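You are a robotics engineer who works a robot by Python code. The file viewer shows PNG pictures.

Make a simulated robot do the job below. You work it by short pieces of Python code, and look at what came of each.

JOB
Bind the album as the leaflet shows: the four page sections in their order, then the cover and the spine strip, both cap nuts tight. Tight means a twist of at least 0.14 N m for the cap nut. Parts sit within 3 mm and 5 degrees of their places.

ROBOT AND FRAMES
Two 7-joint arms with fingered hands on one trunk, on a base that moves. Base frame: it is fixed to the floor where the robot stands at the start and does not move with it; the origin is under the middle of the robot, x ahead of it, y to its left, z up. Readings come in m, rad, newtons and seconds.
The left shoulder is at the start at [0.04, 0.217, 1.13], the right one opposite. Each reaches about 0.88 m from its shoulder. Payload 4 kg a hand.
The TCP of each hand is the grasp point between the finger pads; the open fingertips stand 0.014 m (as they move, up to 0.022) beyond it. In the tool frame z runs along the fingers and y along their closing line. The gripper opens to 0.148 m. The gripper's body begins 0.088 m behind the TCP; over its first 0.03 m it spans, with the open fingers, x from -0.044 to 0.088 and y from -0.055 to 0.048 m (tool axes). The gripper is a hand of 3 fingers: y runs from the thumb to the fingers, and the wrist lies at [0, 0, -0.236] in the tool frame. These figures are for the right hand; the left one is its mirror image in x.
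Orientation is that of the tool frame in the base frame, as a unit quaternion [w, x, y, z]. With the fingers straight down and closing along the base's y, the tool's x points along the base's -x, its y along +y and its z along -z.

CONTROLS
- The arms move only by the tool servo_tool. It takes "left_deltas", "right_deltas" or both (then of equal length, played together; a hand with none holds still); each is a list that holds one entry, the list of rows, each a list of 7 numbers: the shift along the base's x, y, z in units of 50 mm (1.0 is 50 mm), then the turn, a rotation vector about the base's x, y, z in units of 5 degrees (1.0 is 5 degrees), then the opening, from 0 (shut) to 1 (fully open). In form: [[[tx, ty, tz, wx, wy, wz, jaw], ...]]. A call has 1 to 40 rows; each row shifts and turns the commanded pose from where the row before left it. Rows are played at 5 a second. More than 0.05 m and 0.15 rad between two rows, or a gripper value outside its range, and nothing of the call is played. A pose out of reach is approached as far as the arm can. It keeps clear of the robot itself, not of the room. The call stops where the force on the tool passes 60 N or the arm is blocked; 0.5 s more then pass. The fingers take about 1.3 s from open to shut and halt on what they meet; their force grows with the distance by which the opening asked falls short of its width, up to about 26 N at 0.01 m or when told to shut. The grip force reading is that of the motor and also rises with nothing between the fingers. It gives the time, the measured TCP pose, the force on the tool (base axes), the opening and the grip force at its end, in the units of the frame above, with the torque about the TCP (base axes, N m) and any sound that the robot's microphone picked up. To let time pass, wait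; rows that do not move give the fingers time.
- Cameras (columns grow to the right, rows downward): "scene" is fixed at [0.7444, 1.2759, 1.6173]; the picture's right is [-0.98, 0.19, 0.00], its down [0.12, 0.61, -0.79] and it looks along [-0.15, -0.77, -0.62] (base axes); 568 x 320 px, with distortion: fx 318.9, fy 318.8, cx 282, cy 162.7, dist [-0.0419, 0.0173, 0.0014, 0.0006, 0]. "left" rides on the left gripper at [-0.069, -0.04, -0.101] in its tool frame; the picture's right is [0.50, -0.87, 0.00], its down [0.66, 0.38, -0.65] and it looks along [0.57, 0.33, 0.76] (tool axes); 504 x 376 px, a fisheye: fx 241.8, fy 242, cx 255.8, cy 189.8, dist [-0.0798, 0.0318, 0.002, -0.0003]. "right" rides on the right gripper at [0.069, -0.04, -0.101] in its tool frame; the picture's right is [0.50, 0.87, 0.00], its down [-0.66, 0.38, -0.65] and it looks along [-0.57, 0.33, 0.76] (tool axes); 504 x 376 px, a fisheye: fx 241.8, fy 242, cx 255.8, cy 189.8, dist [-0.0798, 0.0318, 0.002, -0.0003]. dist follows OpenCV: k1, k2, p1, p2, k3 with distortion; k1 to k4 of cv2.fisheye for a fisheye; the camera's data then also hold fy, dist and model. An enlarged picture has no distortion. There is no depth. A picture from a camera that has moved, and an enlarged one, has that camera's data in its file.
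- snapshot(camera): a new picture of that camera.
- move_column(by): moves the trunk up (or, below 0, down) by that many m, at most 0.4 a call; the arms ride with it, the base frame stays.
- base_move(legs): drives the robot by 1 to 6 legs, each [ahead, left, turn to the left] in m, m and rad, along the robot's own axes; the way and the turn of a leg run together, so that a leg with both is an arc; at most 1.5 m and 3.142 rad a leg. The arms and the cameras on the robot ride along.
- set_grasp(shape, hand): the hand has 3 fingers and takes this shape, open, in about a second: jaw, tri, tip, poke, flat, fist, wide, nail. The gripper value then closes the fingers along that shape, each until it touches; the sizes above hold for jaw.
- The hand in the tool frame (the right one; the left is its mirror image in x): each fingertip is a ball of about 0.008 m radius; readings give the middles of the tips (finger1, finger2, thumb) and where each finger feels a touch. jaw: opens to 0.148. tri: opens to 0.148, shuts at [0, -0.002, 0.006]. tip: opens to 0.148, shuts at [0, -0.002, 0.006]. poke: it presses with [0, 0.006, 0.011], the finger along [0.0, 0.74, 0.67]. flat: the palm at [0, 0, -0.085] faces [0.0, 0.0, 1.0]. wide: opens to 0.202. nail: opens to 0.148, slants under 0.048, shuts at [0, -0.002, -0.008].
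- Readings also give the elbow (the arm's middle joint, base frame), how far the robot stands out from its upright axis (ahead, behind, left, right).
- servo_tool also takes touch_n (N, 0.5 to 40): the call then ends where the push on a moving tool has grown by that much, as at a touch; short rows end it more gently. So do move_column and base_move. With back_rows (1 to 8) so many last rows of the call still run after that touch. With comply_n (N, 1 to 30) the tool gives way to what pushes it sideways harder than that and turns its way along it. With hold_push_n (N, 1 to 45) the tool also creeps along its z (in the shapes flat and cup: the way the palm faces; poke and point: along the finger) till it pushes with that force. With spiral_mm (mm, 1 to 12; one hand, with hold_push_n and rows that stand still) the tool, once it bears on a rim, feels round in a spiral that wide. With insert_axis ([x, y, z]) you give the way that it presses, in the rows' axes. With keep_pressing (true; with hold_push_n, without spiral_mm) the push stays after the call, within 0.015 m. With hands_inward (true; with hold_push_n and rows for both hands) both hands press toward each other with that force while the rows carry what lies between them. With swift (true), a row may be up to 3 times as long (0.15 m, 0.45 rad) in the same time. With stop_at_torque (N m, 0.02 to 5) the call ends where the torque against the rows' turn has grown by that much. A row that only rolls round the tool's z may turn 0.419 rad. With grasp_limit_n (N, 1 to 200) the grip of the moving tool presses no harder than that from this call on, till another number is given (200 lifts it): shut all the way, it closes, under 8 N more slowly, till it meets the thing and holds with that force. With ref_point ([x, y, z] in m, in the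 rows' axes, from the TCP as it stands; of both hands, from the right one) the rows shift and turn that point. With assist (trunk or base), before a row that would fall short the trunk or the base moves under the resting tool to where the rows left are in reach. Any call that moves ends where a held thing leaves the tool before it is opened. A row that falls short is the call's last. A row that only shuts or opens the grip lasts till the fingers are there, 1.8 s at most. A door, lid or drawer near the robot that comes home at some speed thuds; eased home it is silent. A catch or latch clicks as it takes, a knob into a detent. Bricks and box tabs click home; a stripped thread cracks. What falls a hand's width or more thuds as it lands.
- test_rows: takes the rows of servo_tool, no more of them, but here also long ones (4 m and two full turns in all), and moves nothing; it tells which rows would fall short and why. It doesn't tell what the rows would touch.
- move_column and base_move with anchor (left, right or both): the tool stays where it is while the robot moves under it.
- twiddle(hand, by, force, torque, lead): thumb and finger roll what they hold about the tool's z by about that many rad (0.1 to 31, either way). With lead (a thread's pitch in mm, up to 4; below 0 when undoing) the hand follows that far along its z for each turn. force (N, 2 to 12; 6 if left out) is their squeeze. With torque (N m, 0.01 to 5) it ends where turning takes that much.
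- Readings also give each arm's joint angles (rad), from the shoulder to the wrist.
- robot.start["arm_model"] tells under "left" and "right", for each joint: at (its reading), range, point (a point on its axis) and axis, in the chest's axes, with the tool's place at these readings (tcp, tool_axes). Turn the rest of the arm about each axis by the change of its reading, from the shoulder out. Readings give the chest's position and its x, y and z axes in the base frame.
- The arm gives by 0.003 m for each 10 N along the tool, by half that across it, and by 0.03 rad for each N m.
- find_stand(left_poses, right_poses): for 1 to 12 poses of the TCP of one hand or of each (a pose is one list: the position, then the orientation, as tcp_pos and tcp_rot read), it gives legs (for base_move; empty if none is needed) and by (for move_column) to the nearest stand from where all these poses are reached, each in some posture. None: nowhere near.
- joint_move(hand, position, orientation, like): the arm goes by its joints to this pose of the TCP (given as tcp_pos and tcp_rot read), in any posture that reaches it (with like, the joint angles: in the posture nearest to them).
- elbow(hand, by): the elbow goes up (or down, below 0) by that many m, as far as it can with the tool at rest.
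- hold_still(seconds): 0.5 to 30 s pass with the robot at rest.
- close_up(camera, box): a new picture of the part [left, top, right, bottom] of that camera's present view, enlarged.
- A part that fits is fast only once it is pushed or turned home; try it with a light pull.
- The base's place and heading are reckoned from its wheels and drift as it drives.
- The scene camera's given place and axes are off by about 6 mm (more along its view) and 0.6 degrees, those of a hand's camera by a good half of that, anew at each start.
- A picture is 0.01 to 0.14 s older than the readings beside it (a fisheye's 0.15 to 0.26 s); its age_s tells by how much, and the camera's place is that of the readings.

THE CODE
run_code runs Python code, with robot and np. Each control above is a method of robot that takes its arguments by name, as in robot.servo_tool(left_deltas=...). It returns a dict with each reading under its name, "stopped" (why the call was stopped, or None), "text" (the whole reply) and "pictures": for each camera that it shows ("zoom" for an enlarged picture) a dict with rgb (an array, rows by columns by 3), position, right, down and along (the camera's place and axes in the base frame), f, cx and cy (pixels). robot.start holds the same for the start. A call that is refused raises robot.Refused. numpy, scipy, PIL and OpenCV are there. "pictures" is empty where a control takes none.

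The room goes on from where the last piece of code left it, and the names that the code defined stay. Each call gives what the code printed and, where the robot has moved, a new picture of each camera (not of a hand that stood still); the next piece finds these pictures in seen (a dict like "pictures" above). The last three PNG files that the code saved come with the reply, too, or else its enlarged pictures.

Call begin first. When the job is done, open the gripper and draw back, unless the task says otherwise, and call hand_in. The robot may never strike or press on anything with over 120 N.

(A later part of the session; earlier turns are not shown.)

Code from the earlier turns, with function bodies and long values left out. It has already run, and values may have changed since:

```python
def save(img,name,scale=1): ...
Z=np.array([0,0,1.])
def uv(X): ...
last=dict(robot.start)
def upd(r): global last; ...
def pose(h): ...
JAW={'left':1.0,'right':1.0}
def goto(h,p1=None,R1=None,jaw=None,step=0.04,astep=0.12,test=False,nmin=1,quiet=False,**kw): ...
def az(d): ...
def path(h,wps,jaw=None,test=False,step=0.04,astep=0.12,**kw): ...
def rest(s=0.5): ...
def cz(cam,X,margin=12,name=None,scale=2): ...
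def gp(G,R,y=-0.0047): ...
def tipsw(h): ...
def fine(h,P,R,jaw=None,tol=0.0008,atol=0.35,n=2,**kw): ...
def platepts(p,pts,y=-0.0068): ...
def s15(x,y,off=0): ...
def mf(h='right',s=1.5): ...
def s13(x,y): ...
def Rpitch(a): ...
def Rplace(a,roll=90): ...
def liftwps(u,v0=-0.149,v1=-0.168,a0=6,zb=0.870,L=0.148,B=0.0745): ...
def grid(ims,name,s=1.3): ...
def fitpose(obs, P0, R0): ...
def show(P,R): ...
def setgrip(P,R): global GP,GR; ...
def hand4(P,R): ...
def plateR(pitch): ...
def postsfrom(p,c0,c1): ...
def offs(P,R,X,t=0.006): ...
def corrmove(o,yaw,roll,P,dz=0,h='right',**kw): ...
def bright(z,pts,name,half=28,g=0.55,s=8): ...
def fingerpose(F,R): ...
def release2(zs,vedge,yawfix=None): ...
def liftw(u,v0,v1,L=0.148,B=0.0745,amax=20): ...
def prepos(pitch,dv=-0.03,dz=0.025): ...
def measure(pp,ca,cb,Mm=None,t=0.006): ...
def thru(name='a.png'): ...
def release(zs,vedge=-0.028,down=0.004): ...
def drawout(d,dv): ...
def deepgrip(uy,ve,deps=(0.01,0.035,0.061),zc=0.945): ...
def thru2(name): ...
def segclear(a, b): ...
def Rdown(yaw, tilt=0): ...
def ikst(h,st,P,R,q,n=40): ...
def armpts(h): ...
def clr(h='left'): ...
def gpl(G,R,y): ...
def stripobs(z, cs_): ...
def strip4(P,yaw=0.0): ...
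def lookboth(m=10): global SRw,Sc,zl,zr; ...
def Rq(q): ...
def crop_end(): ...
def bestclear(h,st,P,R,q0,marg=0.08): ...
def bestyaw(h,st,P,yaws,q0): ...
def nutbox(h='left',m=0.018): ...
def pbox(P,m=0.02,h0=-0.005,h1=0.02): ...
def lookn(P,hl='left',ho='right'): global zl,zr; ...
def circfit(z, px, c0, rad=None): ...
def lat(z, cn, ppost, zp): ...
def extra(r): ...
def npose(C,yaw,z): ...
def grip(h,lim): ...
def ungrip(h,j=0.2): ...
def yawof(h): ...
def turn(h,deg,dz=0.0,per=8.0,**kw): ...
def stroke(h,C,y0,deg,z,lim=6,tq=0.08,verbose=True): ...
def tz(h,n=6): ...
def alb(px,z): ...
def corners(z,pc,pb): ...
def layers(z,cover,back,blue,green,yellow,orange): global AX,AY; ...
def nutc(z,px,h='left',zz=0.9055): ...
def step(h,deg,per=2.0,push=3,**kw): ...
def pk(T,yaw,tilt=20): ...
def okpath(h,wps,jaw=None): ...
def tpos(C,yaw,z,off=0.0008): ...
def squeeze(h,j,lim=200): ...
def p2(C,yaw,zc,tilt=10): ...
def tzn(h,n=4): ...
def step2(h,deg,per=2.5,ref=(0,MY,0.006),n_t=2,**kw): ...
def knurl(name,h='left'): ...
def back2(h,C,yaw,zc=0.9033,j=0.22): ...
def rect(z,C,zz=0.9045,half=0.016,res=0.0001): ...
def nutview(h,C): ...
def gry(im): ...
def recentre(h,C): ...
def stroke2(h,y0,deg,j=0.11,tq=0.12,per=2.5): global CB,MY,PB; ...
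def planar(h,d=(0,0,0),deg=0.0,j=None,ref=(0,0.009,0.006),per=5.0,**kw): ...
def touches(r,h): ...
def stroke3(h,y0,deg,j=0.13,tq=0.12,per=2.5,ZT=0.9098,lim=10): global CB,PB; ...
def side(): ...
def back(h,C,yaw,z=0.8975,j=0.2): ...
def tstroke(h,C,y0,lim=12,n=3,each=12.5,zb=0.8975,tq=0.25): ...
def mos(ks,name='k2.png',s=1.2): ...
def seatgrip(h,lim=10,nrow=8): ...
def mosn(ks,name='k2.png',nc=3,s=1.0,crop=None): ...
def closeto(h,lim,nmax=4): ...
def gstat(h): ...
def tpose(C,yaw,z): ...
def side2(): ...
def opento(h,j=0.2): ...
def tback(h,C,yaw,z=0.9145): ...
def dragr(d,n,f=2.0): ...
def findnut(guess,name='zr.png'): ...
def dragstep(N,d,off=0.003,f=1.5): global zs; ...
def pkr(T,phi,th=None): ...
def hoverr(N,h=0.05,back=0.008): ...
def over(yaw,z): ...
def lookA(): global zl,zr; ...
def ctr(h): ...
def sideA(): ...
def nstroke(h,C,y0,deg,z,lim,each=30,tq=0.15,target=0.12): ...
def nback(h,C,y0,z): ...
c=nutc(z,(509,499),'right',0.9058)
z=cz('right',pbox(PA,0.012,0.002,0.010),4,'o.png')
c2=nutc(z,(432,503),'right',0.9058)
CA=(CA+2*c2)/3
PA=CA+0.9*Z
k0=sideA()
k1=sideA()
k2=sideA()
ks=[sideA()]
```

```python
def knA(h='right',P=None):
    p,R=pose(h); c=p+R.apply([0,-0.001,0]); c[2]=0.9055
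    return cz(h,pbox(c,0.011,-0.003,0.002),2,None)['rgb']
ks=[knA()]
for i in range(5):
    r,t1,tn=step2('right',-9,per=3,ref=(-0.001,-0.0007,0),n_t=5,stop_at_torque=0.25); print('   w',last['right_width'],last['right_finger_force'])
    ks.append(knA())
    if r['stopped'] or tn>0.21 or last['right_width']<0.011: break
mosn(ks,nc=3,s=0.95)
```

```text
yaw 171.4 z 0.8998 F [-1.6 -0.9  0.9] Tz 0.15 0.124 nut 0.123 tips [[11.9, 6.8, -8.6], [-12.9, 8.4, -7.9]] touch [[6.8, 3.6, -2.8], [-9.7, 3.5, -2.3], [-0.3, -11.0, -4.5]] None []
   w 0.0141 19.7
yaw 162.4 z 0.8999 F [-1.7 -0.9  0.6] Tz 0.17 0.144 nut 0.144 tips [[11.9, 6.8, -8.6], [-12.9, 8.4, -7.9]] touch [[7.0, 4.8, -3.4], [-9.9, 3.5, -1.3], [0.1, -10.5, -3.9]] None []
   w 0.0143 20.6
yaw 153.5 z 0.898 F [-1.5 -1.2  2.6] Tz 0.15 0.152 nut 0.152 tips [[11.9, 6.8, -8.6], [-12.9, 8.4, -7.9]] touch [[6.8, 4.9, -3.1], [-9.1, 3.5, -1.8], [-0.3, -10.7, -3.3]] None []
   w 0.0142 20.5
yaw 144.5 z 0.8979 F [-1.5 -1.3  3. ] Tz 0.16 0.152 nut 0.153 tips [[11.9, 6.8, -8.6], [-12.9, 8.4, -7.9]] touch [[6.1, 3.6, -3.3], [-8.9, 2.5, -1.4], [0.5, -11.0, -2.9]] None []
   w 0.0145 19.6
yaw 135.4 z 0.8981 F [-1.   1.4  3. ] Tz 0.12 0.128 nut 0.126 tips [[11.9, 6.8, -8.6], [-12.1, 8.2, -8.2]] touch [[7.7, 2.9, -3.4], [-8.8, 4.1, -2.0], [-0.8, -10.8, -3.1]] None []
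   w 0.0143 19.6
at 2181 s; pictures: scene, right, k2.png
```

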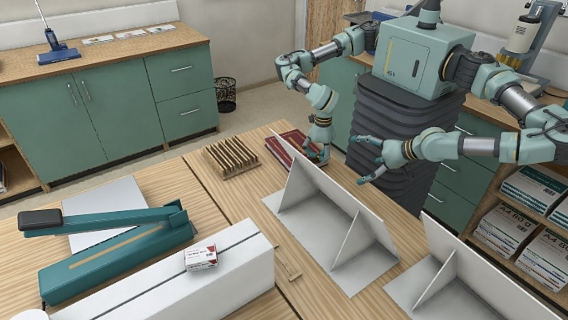

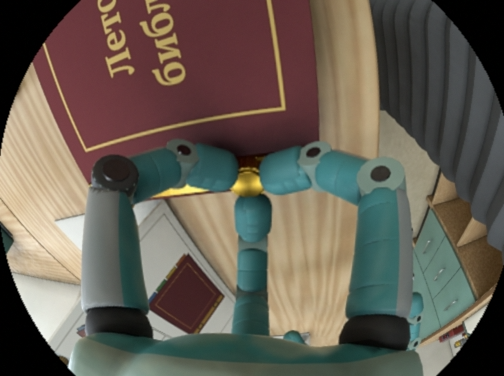

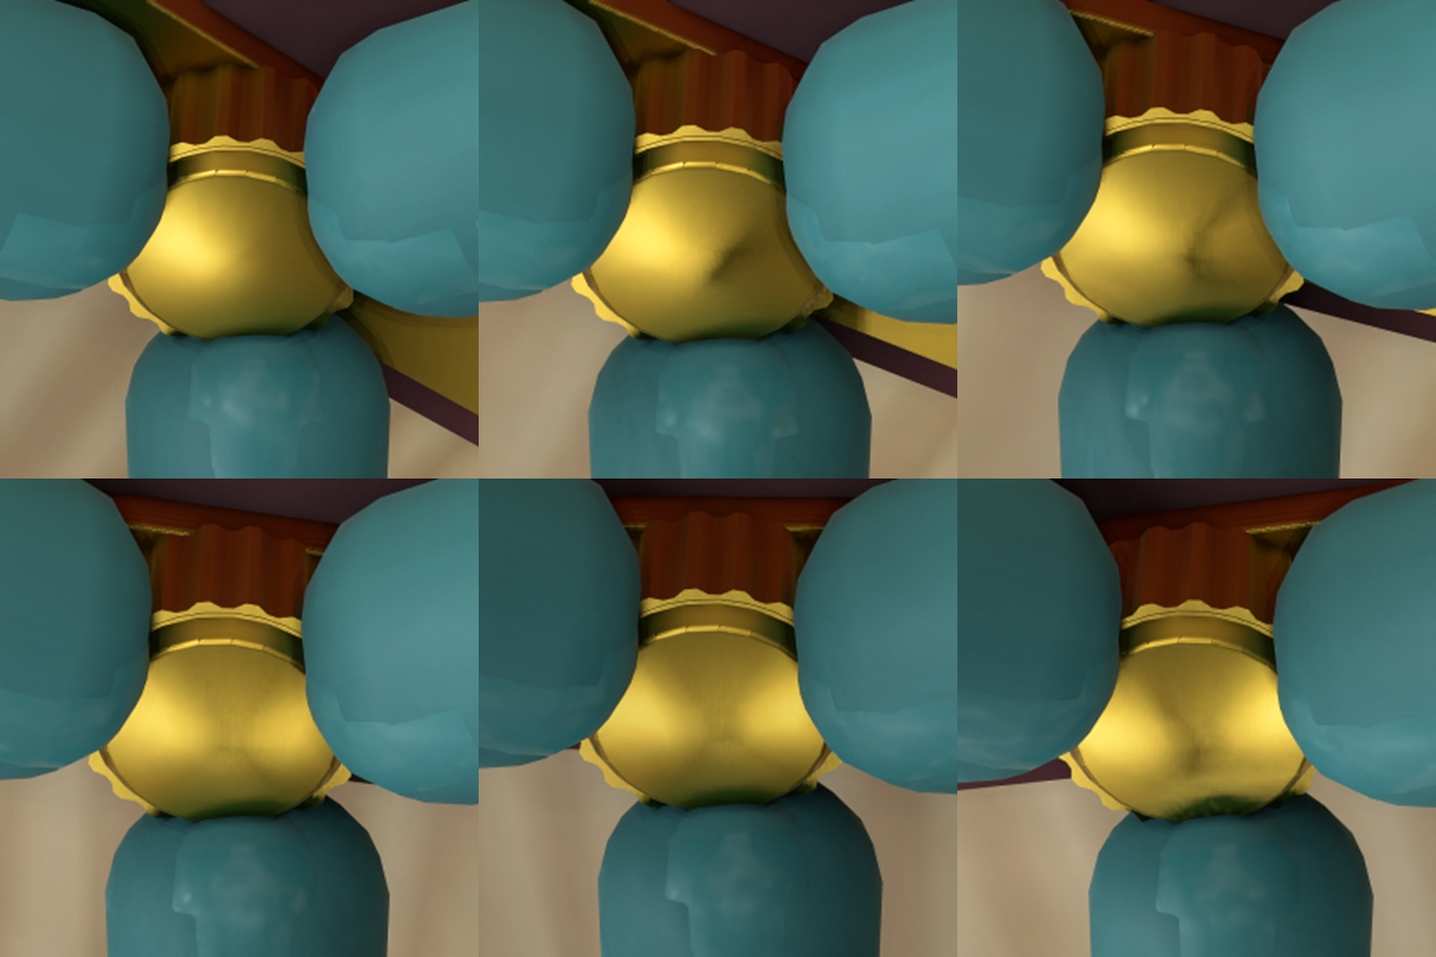

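```python
closeto('right',26,2)
ks=[knA()]
for i in range(5):
    r,t1,tn=step2('right',-7,per=2.4,ref=(-0.001,-0.0007,0),n_t=5,stop_at_torque=0.25); print('   w',last['right_width'],last['right_finger_force'])
    ks.append(knA())
    if r['stopped'] or tn>0.22 or last['right_width']<0.011: break
mosn(ks,nc=3,s=0.95)
```

```text
grip w 0.014 g 25.7 z 0.8981 F [-0.2  1.4  2.8] Tz 0.09 [[7.5, 2.4, -1.5], [-8.5, 4.6, -2.3], [-0.1, -10.6, -2.1]] [[11.9, 6.8, -8.6], [-13.3, 7.4, -8.1], [0.0, -16.0, -7.9]]
yaw 128.3 z 0.8987 F [0.8 1.4 3.6] Tz 0.1 0.044 nut 0.042 tips [[11.9, 6.8, -8.6], [-13.1, 5.5, -9.9]] touch [[8.7, 2.0, -2.5], [-7.9, 3.9, -3.4], [-0.4, -11.2, -1.9]] None []
   w 0.014 25.9
yaw 121.3 z 0.8993 F [ 1.8 -0.4  3.7] Tz 0.15 0.154 nut 0.154 tips [[12.8, 6.4, -9.0], [-13.2, 5.6, -9.2]] touch [[8.1, 5.3, -1.6], [-9.0, 3.2, -3.1], [0.6, -11.0, -2.1]] None []
   w 0.0134 25.9
yaw 114.5 z 0.8993 F [ 1.7 -0.6  4.8] Tz 0.19 0.178 nut 0.178 tips [[13.2, 6.2, -8.7], [-12.2, 6.4, -9.0]] touch [[7.9, 5.3, -2.1], [-7.5, 3.8, -3.0], [1.9, -8.9, -2.0]] None []
   w 0.0135 26.4
yaw 107.6 z 0.9001 F [ 1.7 -1.1  5.7] Tz 0.11 0.142 nut 0.143 tips [[13.5, 8.5, -9.1], [-11.8, 8.4, -8.5]] touch [[9.4, 4.5, -2.5], [-8.3, 5.7, -1.6], [0.7, -10.9, -1.6]] None []
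   w 0.0139 25.8
yaw 100.4 z 0.9009 F [-0.2 -1.5  7.6] Tz 0.1 0.112 nut 0.114 tips [[11.6, 8.0, -8.9], [-11.8, 8.4, -8.5]] touch [[9.5, 3.6, -2.2], [-8.0, 5.1, -1.5], [-1.2, -10.1, -1.2]] None []
   w 0.0139 26.0
at 2202 s; pictures: scene, right, k2.png
```

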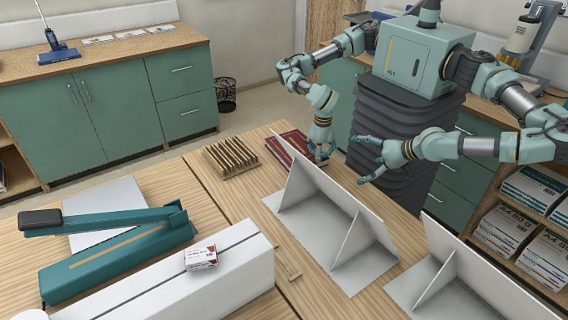

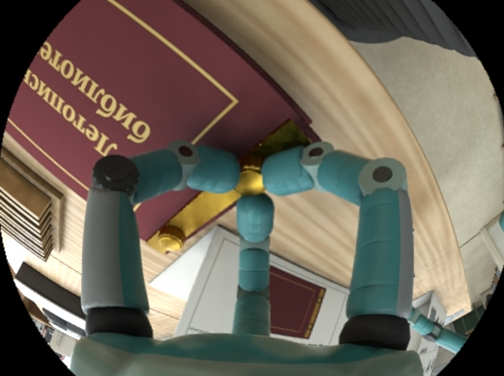

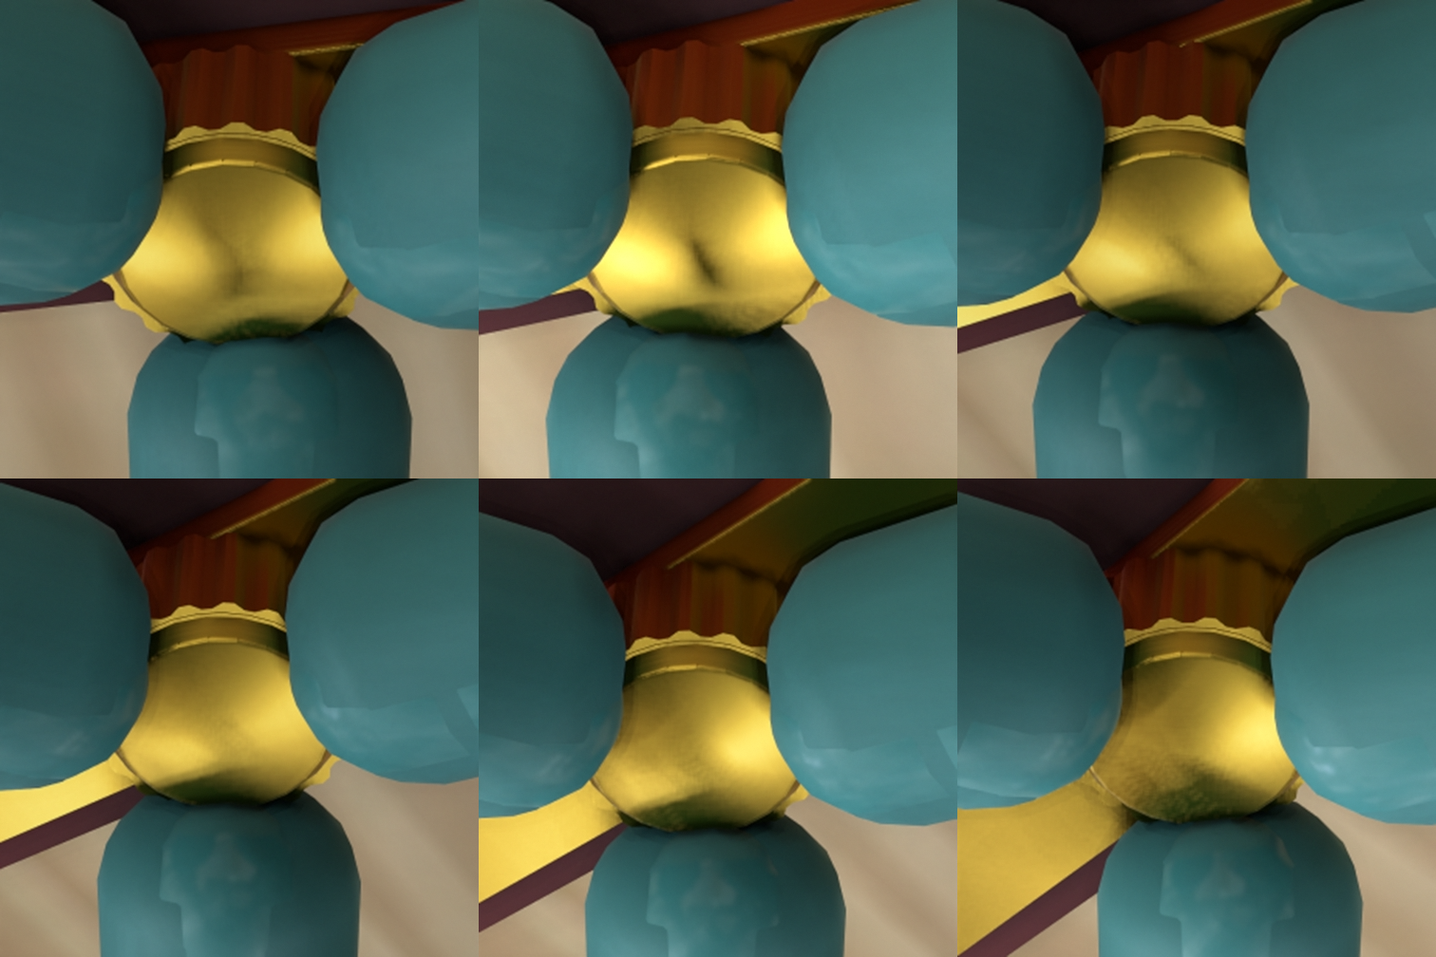

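```python
def release(h):
    r=turn(h,4,per=2); opento(h,0.21)
release('right')
nback('right',CA,200,0.899)
z=cz('right',pbox(PA,0.012,0.002,0.010),4,'o.png')
```

```text
right at [0.5551 0.1713 0.8997] err mm [-0.2  0.6  0.7] deg [-0.17 -0.16  0.14] F [0.3, 0.3, -0.1]
at 2213 s; pictures: scene, right, o.png
```

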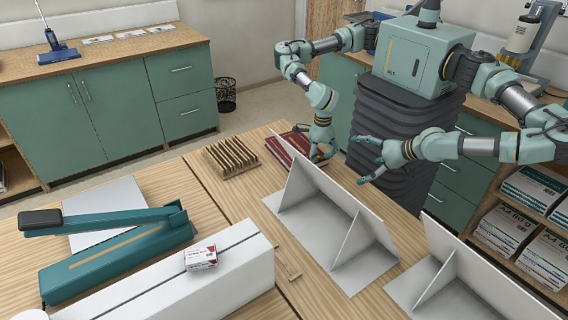

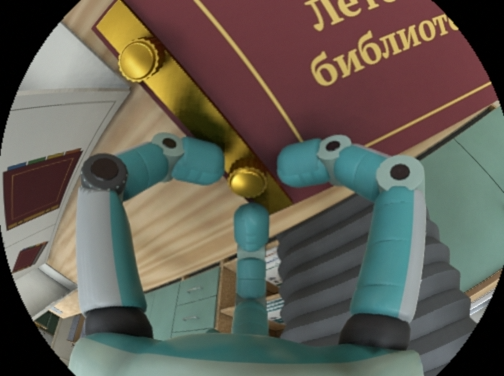

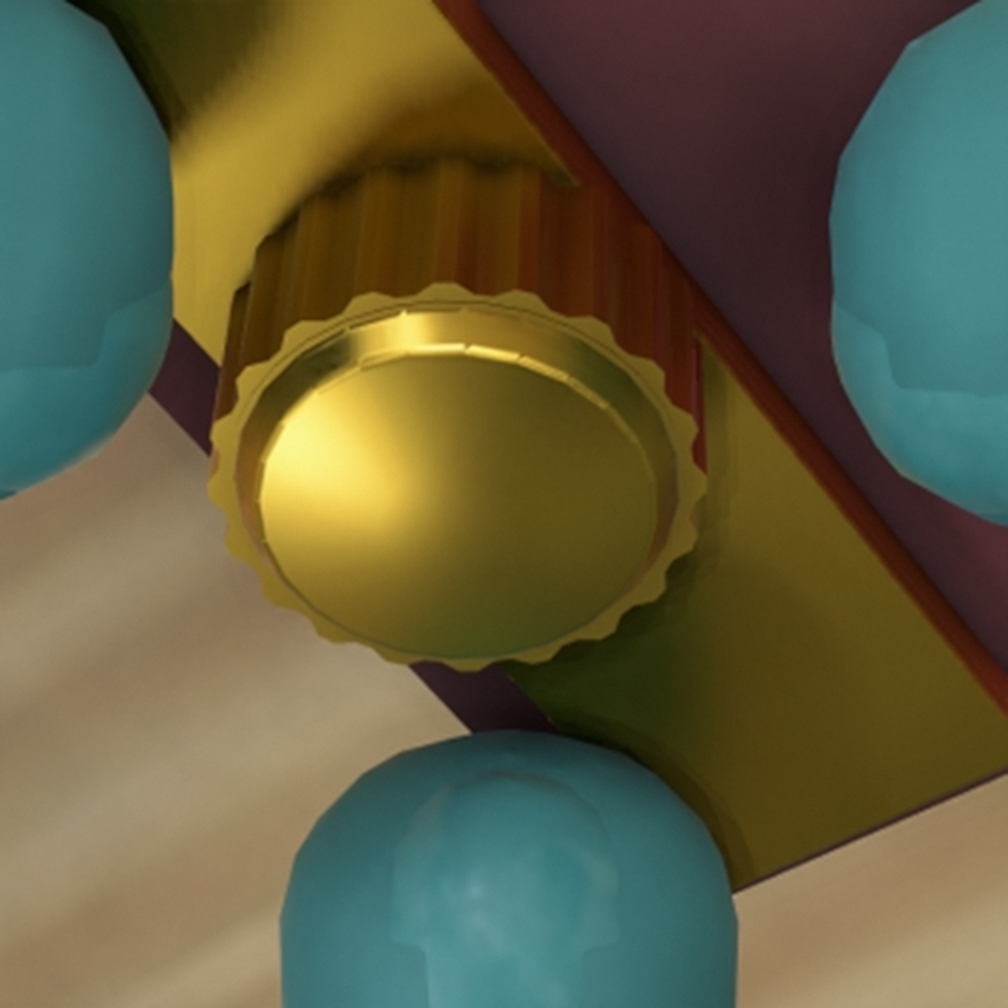

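```python
c2=nutc(z,(458,505),'right',0.9058); CA=(CA+2*c2)/3; PA=CA+0.9*Z
fine('right',*npose(CA,200,0.8975),n=3)
closeto('right',10,1); closeto('right',26,2); s0=sideA()
ks=[knA()]
for i in range(5):
    r,t1,tn=step2('right',-7,per=2.4,ref=(-0.0005,-0.0009,0),n_t=5,stop_at_torque=0.28); print('   w',last['right_width'],last['right_finger_force'])
    ks.append(knA())
    if r['stopped'] or tn>0.23 or last['right_width']<0.011: break
mosn(ks,nc=3,s=0.95); mosn([s0,sideA()],'k3.png',nc=2,s=2)
```

```text
nut centre [0.557  0.1717 0.    ]
right at [0.5553 0.1711 0.8978] err mm [-0.4  0.1  0.3] deg [ 0.    0.   -0.33] F [-0.6, -0.3, 0.0]
grip w 0.0156 g 7.0 z 0.8983 F [-1.6  0.2  1.3] Tz -0.01 [[7.0, 3.1, -6.0], [-9.2, 2.3, -5.2], [0.2, -12.5, -4.7]] [[11.3, 7.6, -8.6], [-12.8, 7.4, -8.1], [0.2, -16.8, -8.0]]
grip w 0.0153 g 18.3 z 0.8982 F [-1.2  1.   0.9] Tz 0.01 [[6.6, 2.9, -3.8], [-8.6, 3.9, -2.2], [0.2, -11.9, -4.5]] [[11.3, 7.6, -8.6], [-12.1, 8.3, -8.4], [0.2, -16.8, -8.0]]
yaw -166.9 z 0.8971 F [-0.5  2.9  0.5] Tz 0.06 0.066 nut 0.063 tips [[12.4, 6.3, -8.3], [-10.7, 9.7, -7.3]] touch [[8.5, 2.7, -3.5], [-7.5, 4.2, -2.6], [-1.5, -12.6, -3.2]] None []
   w 0.0143 25.9
yaw -174.1 z 0.8974 F [-1.7  3.1  1.4] Tz 0.11 0.102 nut 0.098 tips [[10.7, 7.9, -7.6], [-11.9, 7.7, -8.9]] touch [[7.8, 1.9, -3.3], [-7.9, 4.1, -1.5], [-2.4, -11.0, -2.6]] None []
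   w 0.0135 26.5
yaw 179.3 z 0.8981 F [-1.2  3.7  1.6] Tz 0.18 0.178 nut 0.174 tips [[12.0, 6.8, -8.1], [-12.2, 6.6, -9.4]] touch [[8.3, 4.0, -2.7], [-8.2, 3.2, -2.9], [-0.2, -12.5, -3.0]] None []
   w 0.0134 26.1
yaw 172.3 z 0.8981 F [0.1 2.1 3. ] Tz 0.18 0.184 nut 0.182 tips [[11.2, 6.9, -7.3], [-12.2, 6.6, -9.4]] touch [[7.8, 3.6, -3.2], [-8.0, 4.0, -2.9], [-0.3, -12.1, -2.6]] None []
   w 0.0133 26.2
yaw 165.3 z 0.8982 F [-0.8  2.   3.7] Tz 0.2 0.18 nut 0.178 tips [[11.2, 6.9, -7.3], [-12.2, 6.6, -9.4]] touch [[7.4, 4.2, -3.2], [-8.6, 2.6, -4.1], [1.8, -11.9, -2.8]] None []
   w 0.0133 26.2
at 2243 s; pictures: scene, right, k2.png, k3.png
```

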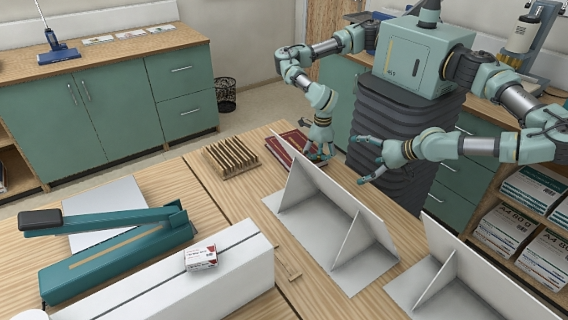

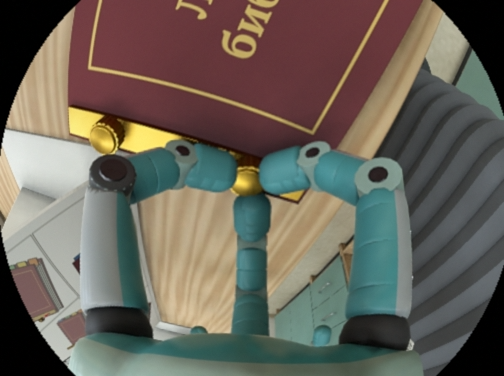

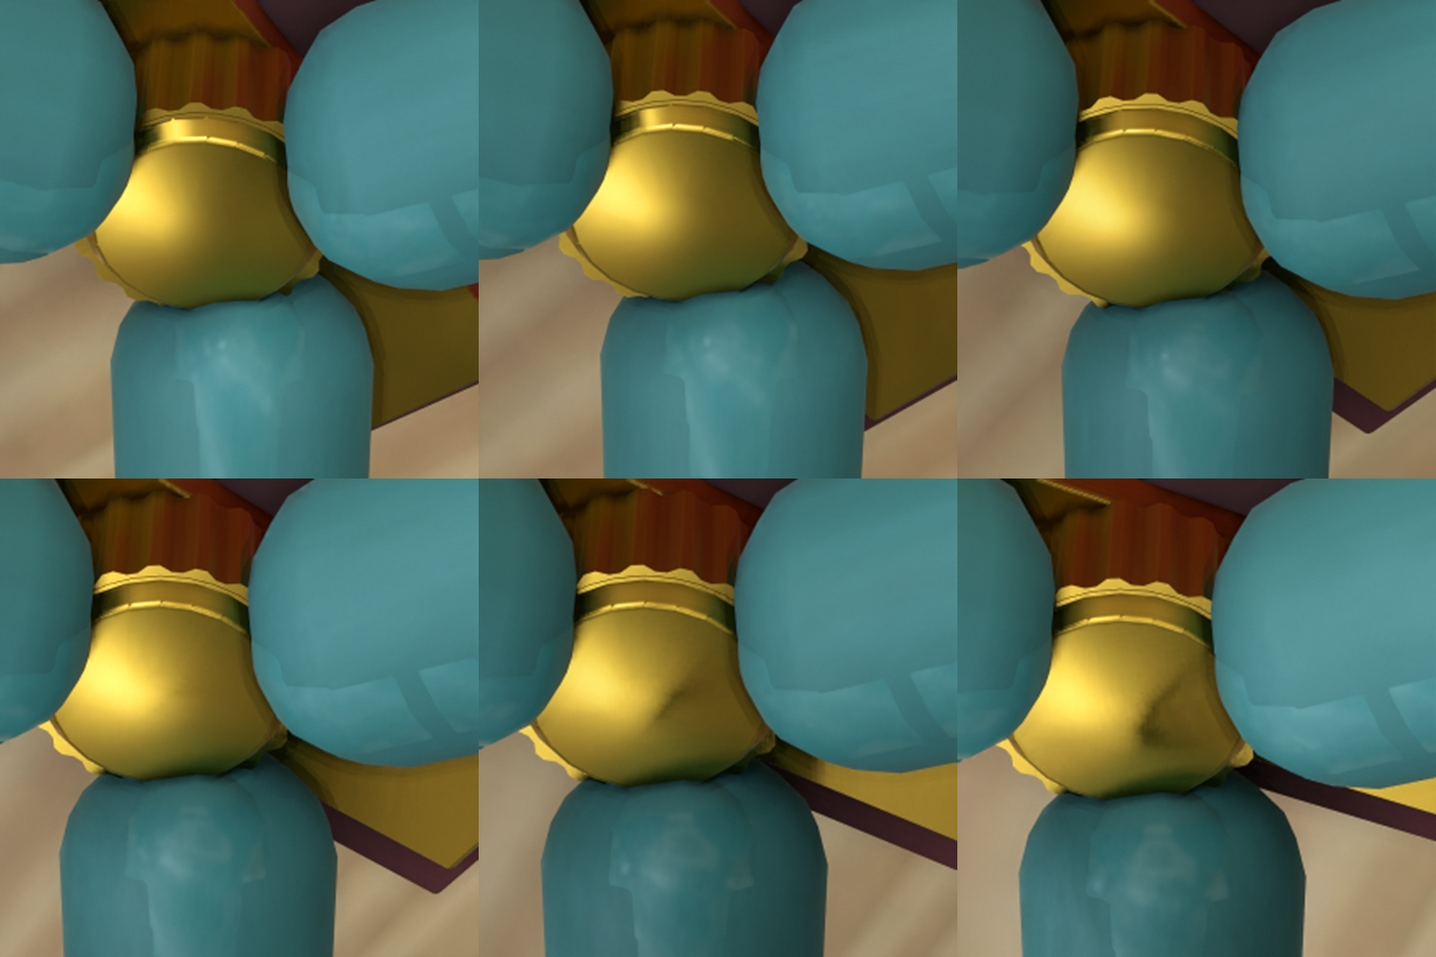

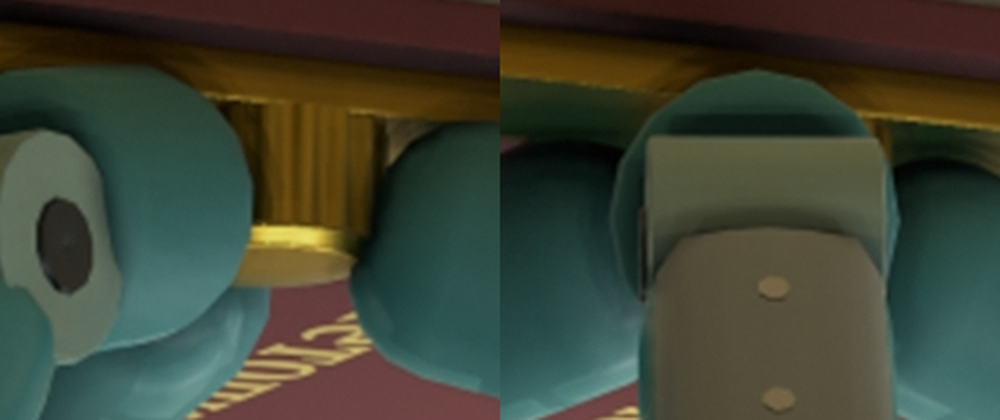

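```python
ks=[knA()]
for i in range(5):
    r,t1,tn=step2('right',-7,per=2.4,ref=(-0.0005,-0.0009,0),n_t=6,stop_at_torque=0.28); print('   w',last['right_width'],last['right_finger_force'])
    ks.append(knA())
    if r['stopped'] or tn>0.225 or last['right_width']<0.011: break
mosn(ks,nc=3,s=0.95)
```

```text
yaw 158.3 z 0.8984 F [0.1 2.8 3. ] Tz 0.24 0.197 nut 0.194 tips [[11.2, 6.9, -7.3], [-12.2, 6.6, -9.4]] touch [[6.8, 3.9, -1.9], [-9.5, 2.5, -2.1], [0.6, -12.1, -2.4]] None []
   w 0.0133 26.2
yaw 151.4 z 0.8985 F [-0.1  2.6  2.9] Tz 0.2 0.21 nut 0.207 tips [[11.2, 6.9, -7.3], [-12.4, 6.6, -9.3]] touch [[7.3, 4.3, -1.9], [-8.6, 2.1, -1.9], [0.6, -11.9, -1.9]] None []
   w 0.0133 26.0
yaw 144.5 z 0.8996 F [-0.4  2.7  2.8] Tz 0.24 0.235 nut 0.232 tips [[11.2, 6.9, -8.1], [-12.0, 8.3, -9.4]] touch [[6.7, 3.8, -2.5], [-8.5, 2.3, -1.7], [1.5, -11.8, -2.9]] None []
   w 0.0133 25.5
at 2255 s; pictures: scene, right, k2.png
```

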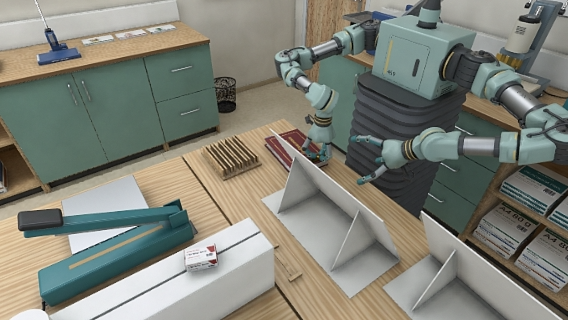

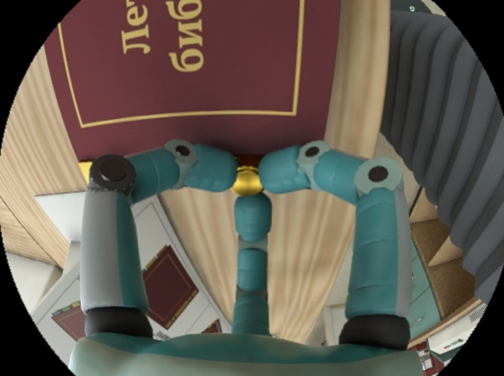

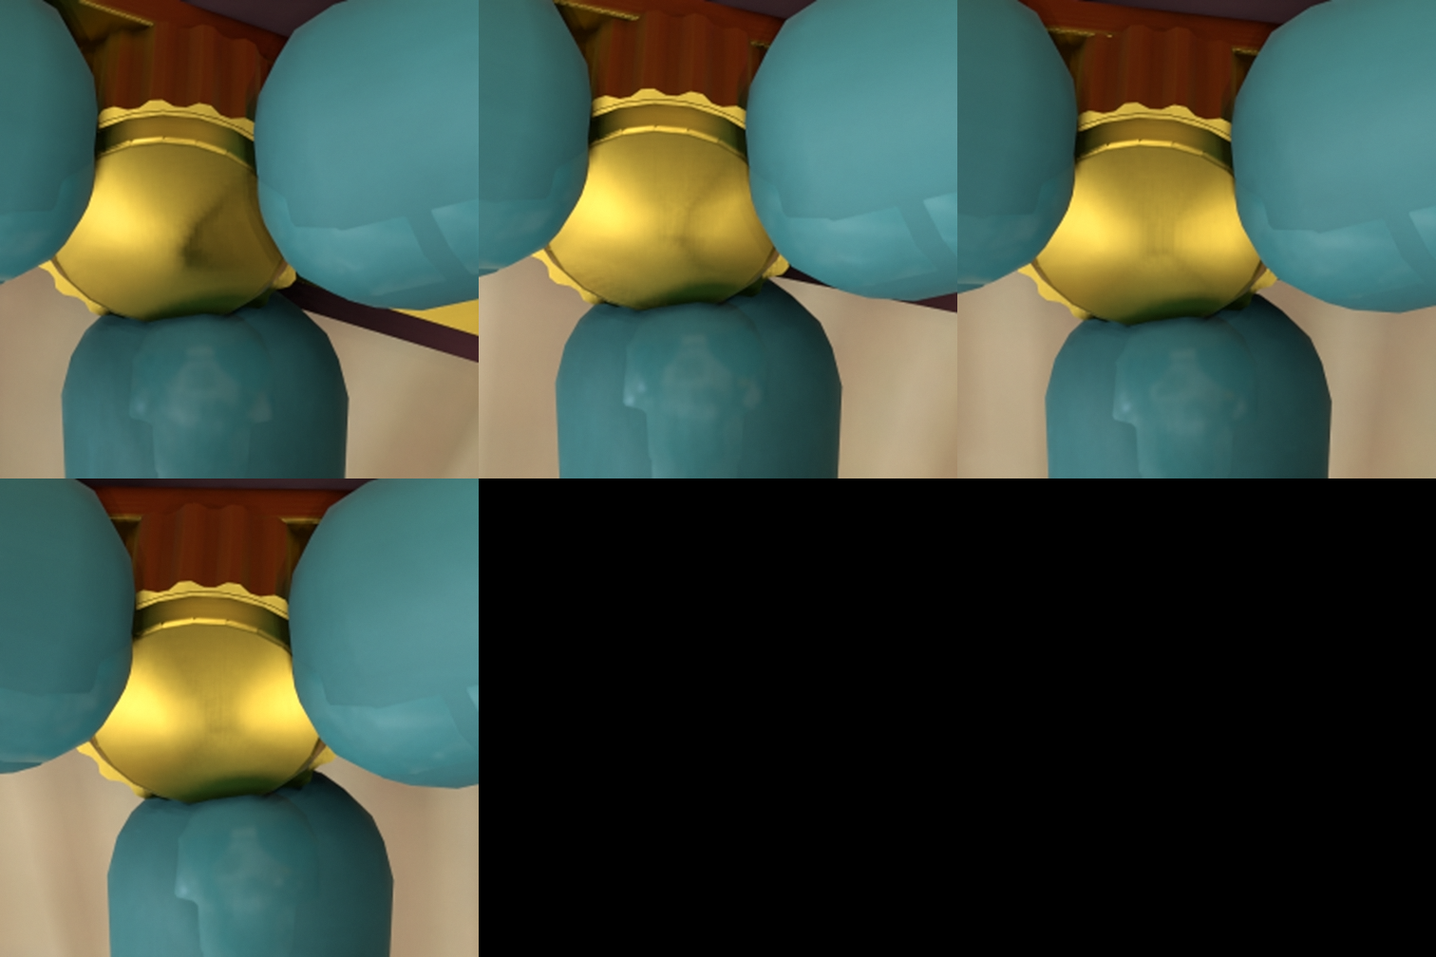

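```python
print('held',tz('right',10)); s0=sideA()
opento('right',0.21); opento('right',0.23); print('zero',tz('right',8))
for i in range(3):
    r=goto('right',*npose(CA,yawof('right'),0.93),step=0.01,quiet=True)
    if not r['stopped']: break
    print(r['stopped'])
assert pose('right')[0][2]>0.925
s1=sideA(); mosn([s0,s1],'k3.png',nc=2,s=2.5)
CB=CA+0.08*az(-4); PB=CB+0.9*Z
wps=[npose(CA,185,0.935),npose(CB,185,0.93)]
if okpath('right',wps):
    r=path('right',wps,step=0.015); rest(); clr('right')
    z=cz('right',pbox(PB,0.025,0.002,0.010),4,'o.png')
```

```text
held (0.233, 0.01)
zero (0.012, 0.023)
right t 2273.0 stop: None uvz [0.6362 0.1659 0.9301] F [-0.1, 0.0, -0.4] T [-0.02, 0.02, 0.0] w 0.0327 g 0.1
   q [1.524, 0.281, -1.689, 1.496, -2.142, 1.731, 0.618] elbow [ 0.5123 -0.0854  1.2088]
elbow [ 0.515 -0.084  1.206] wrist [0.635 0.167 1.166] clear fore 0.161 hand 0.058 upper 0.405
at 2274 s; pictures: scene, right, k3.png, o.png
```

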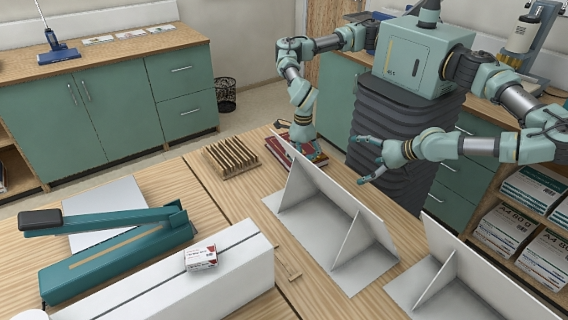

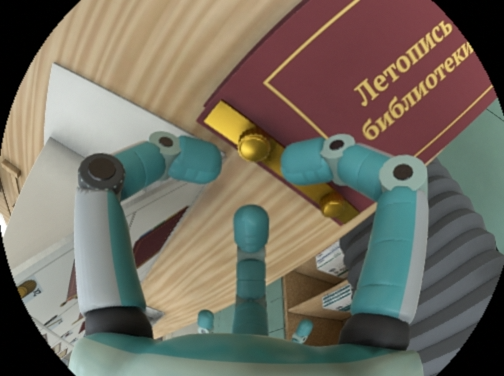

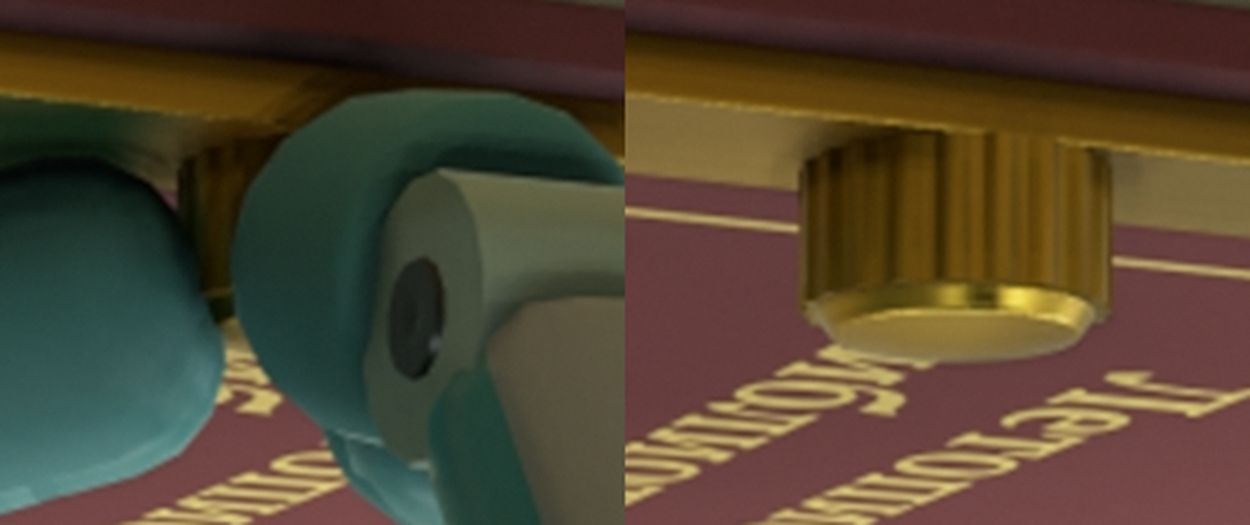

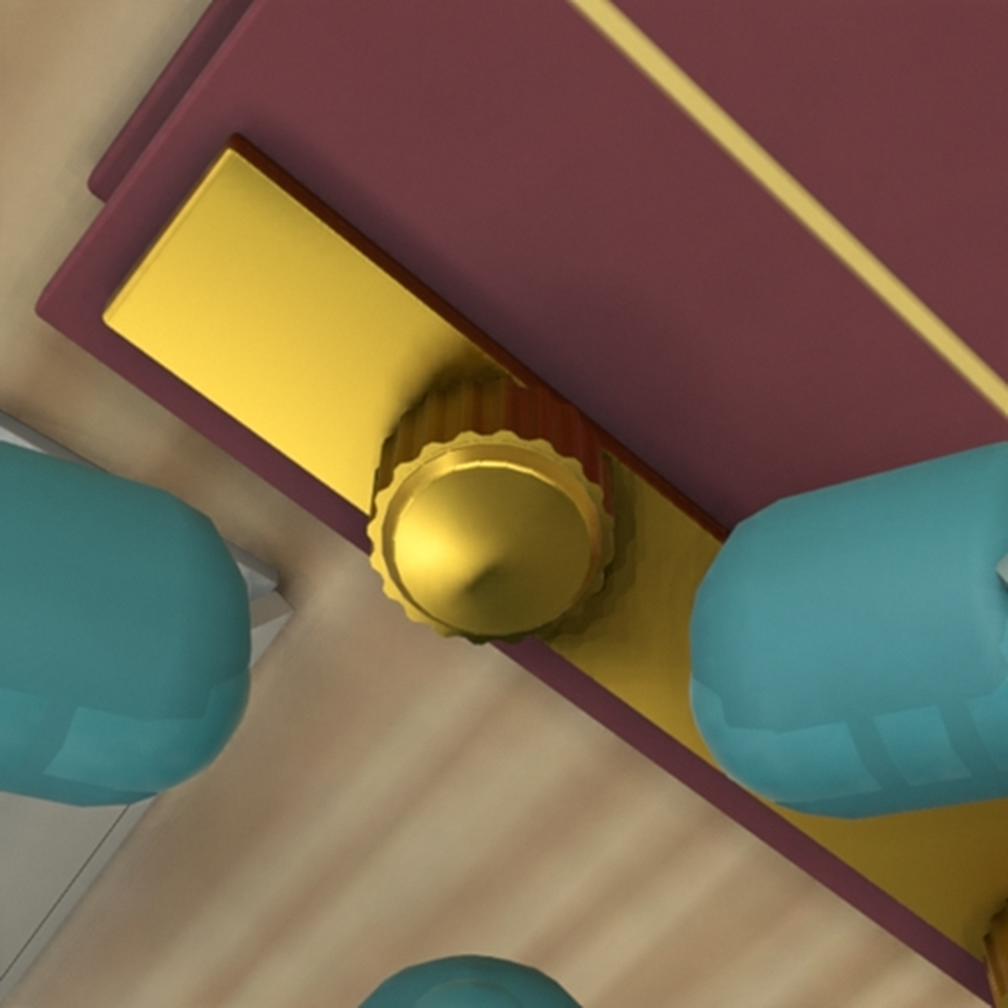

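```python
c=nutc(z,(492,551),'right',0.9058); CB=c.copy(); PB=CB+0.9*Z
opento('right',0.21)
goto('right',*npose(CB,185,0.91),step=0.01,quiet=True,touch_n=3); fine('right',*npose(CB,185,0.8995),n=2)
z=cz('right',pbox(PB,0.012,0.002,0.010),4,'o.png')
zl=cz('left',pbox(PB,0.06,-0.02,0.1),4,'zl.png')
```

```text
nut centre [0.6362 0.1646 0.    ]
right at [0.6355 0.1637 0.8974] err mm [ 0.5 -0.8 -2.1] deg [ 0.    0.   -0.31] F [0.2, -0.9, 0.3]
at 2280 s; pictures: scene, right, o.png, zl.png
```

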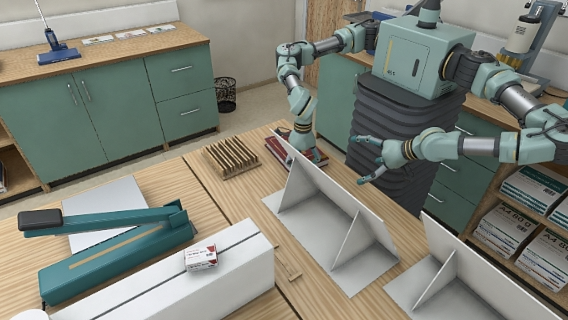

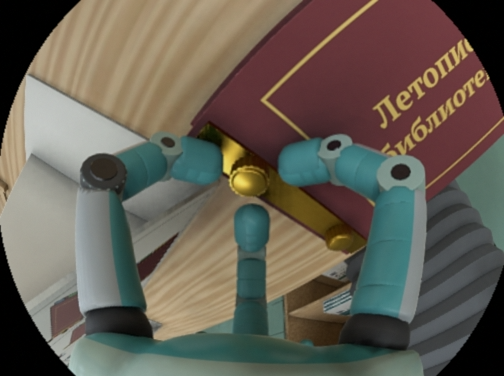

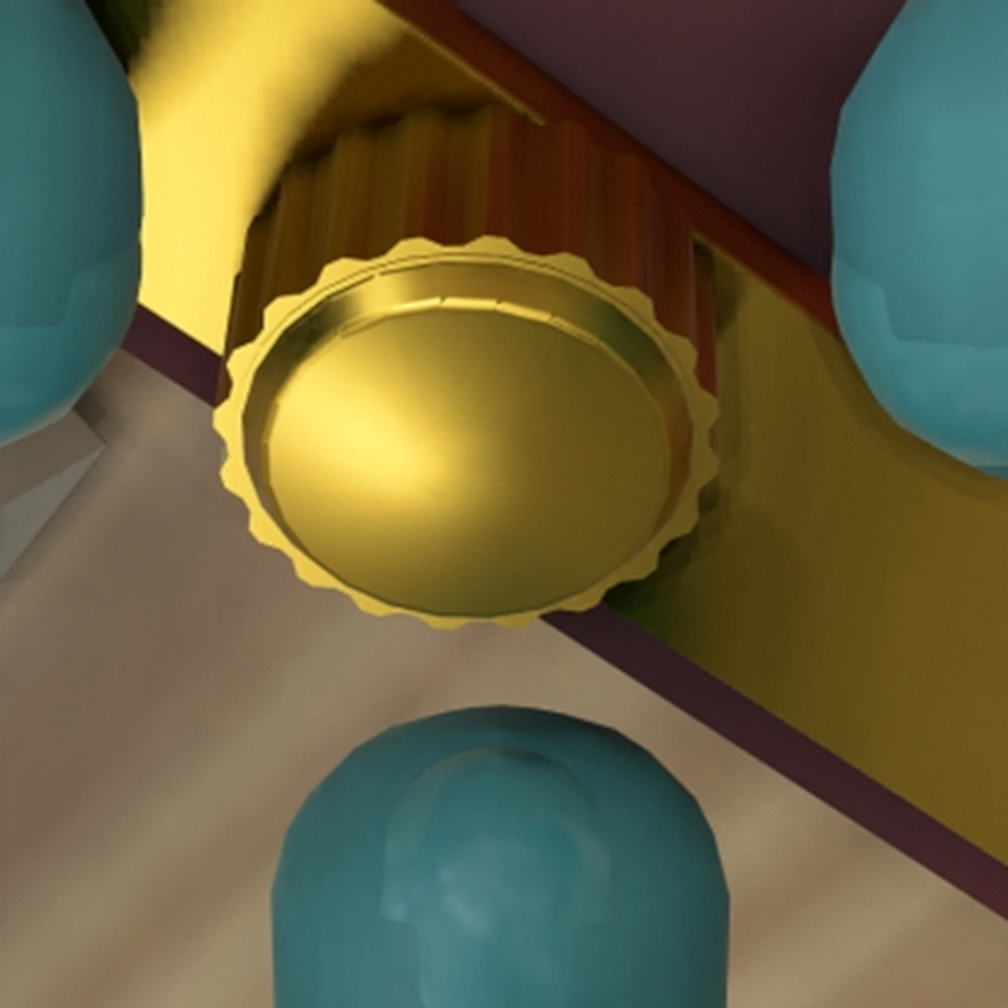

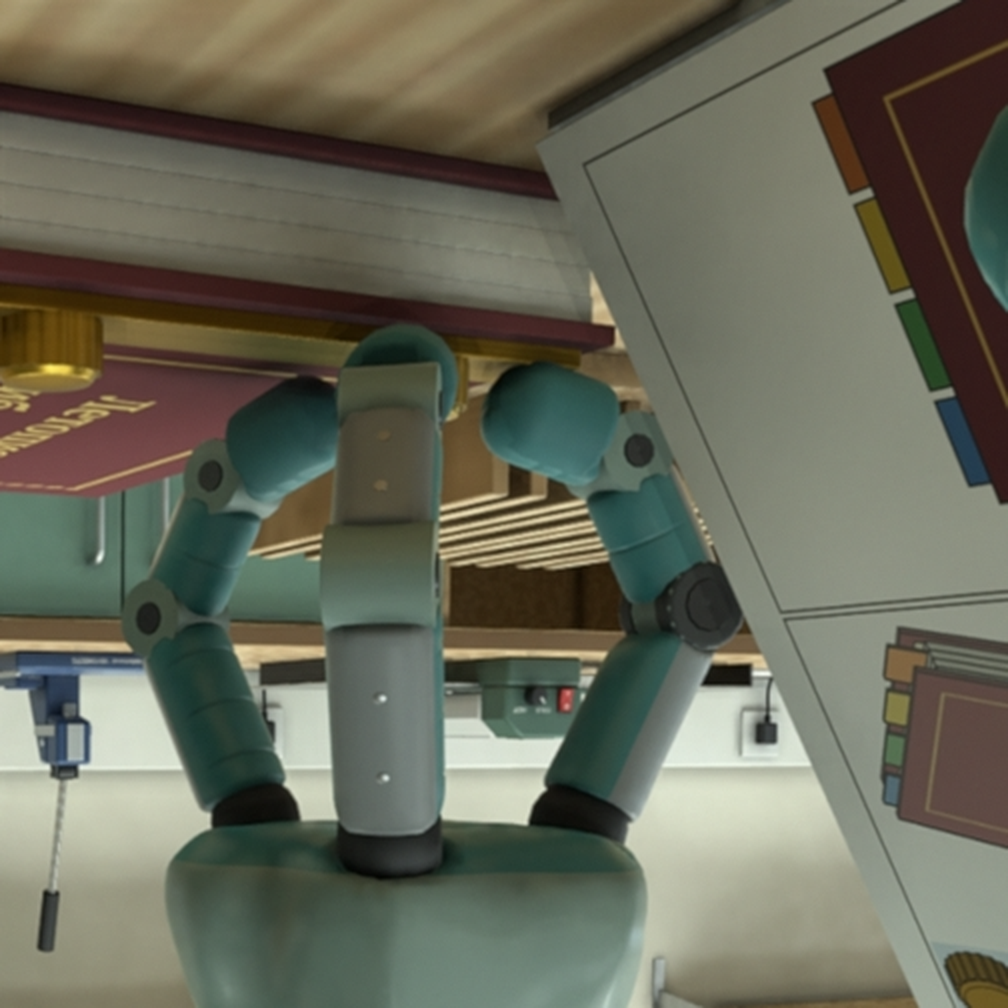

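```python
c2=nutc(z,(470,460),'right',0.9058); CB=(CB+c2)/2; PB=CB+0.9*Z
fine('right',*npose(CB,185,0.8975),n=3)
def sideB(): return cz('left',pbox(PB,0.016,-0.006,0.022),4)['rgb'][100:380,80:420]
closeto('right',10,1); r=closeto('right',26,3); s0=sideB()
ks=[knA()]
if r['right_width']>0.0125:
  for i in range(6):
    r,t1,tn=step2('right',-7,per=2.4,ref=(-0.0005,-0.0009,0),n_t=5,stop_at_torque=0.28); print('   w',last['right_width'],last['right_finger_force'])
    ks.append(knA())
    if r['stopped'] or tn>0.22 or last['right_width']<0.011: break
mosn(ks[-6:],nc=3,s=0.95); mosn([s0,sideB()],'k3.png',nc=2,s=2)
```

```text
nut centre [0.6374 0.1627 0.    ]
right at [0.6356 0.1637 0.8975] err mm [-0.   0.1  0. ] deg [ 0.    0.   -0.31] F [0.8, -0.2, 0.1]
grip w 0.0144 g 8.7 z 0.8996 F [ 0.  -1.5  1.4] Tz -0.05 [[9.5, 3.5, -4.6], [-7.4, 4.2, -3.8], [-1.7, -11.5, -5.1]] [[12.4, 7.4, -7.4], [-12.1, 7.4, -8.9], [0.3, -15.6, -7.4]]
grip w 0.0139 g 26.2 z 0.8995 F [ 0.2 -0.9  1.6] Tz -0.05 [[9.0, 3.0, -2.1], [-6.4, 4.5, -2.6], [-1.1, -11.0, -3.2]] [[12.4, 7.4, -7.4], [-12.1, 7.4, -8.9], [0.3, -15.6, -7.4]]
yaw 177.9 z 0.8997 F [0.1 2.4 1.7] Tz 0.0 0.044 nut 0.042 tips [[12.6, 5.5, -8.0], [-11.4, 8.0, -8.4]] touch [[9.5, 2.1, -1.7], [-6.8, 4.9, -4.2], [-1.0, -11.3, -3.1]] None []
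   w 0.0129 25.7
yaw 170.8 z 0.8997 F [-0.   1.2  3.5] Tz 0.11 0.086 nut 0.085 tips [[12.0, 5.5, -7.7], [-10.9, 7.1, -8.5]] touch [[8.9, 1.7, -1.6], [-6.7, 5.0, -1.8], [-1.1, -10.9, -2.1]] None []
   w 0.013 25.8
yaw 163.9 z 0.8998 F [ 1.8 -0.2  2.4] Tz 0.03 0.044 nut 0.045 tips [[12.3, 7.5, -7.9], [-13.5, 5.8, -8.6]] touch [[9.2, 1.7, -1.3], [-6.9, 4.3, -1.9], [-1.4, -11.1, -1.9]] None []
   w 0.0127 26.4
yaw 156.9 z 0.8997 F [0.7 1.7 3.5] Tz 0.07 0.056 nut 0.054 tips [[12.3, 7.5, -7.9], [-11.0, 5.6, -9.9]] touch [[7.6, 2.1, -2.1], [-7.0, 3.9, -1.7], [-1.3, -11.6, -1.4]] None []
   w 0.0127 26.2
yaw 149.6 z 0.8991 F [ 2.7 -0.1  3.2] Tz 0.11 0.08 nut 0.08 tips [[12.3, 7.5, -7.9], [-11.0, 5.6, -9.9]] touch [[7.9, 2.6, -1.3], [-8.0, 3.8, -1.9], [0.5, -11.0, -1.8]] None []
   w 0.0127 26.5
yaw 143.1 z 0.8991 F [2.3 0.5 3.3] Tz 0.1 0.098 nut 0.097 tips [[12.3, 7.5, -7.9], [-11.0, 5.6, -9.9]] touch [[7.9, 4.8, -2.9], [-8.3, 3.7, -2.5], [-0.4, -10.7, -2.3]] None []
   w 0.0129 26.4
at 2309 s; pictures: scene, right, k2.png, k3.png
```

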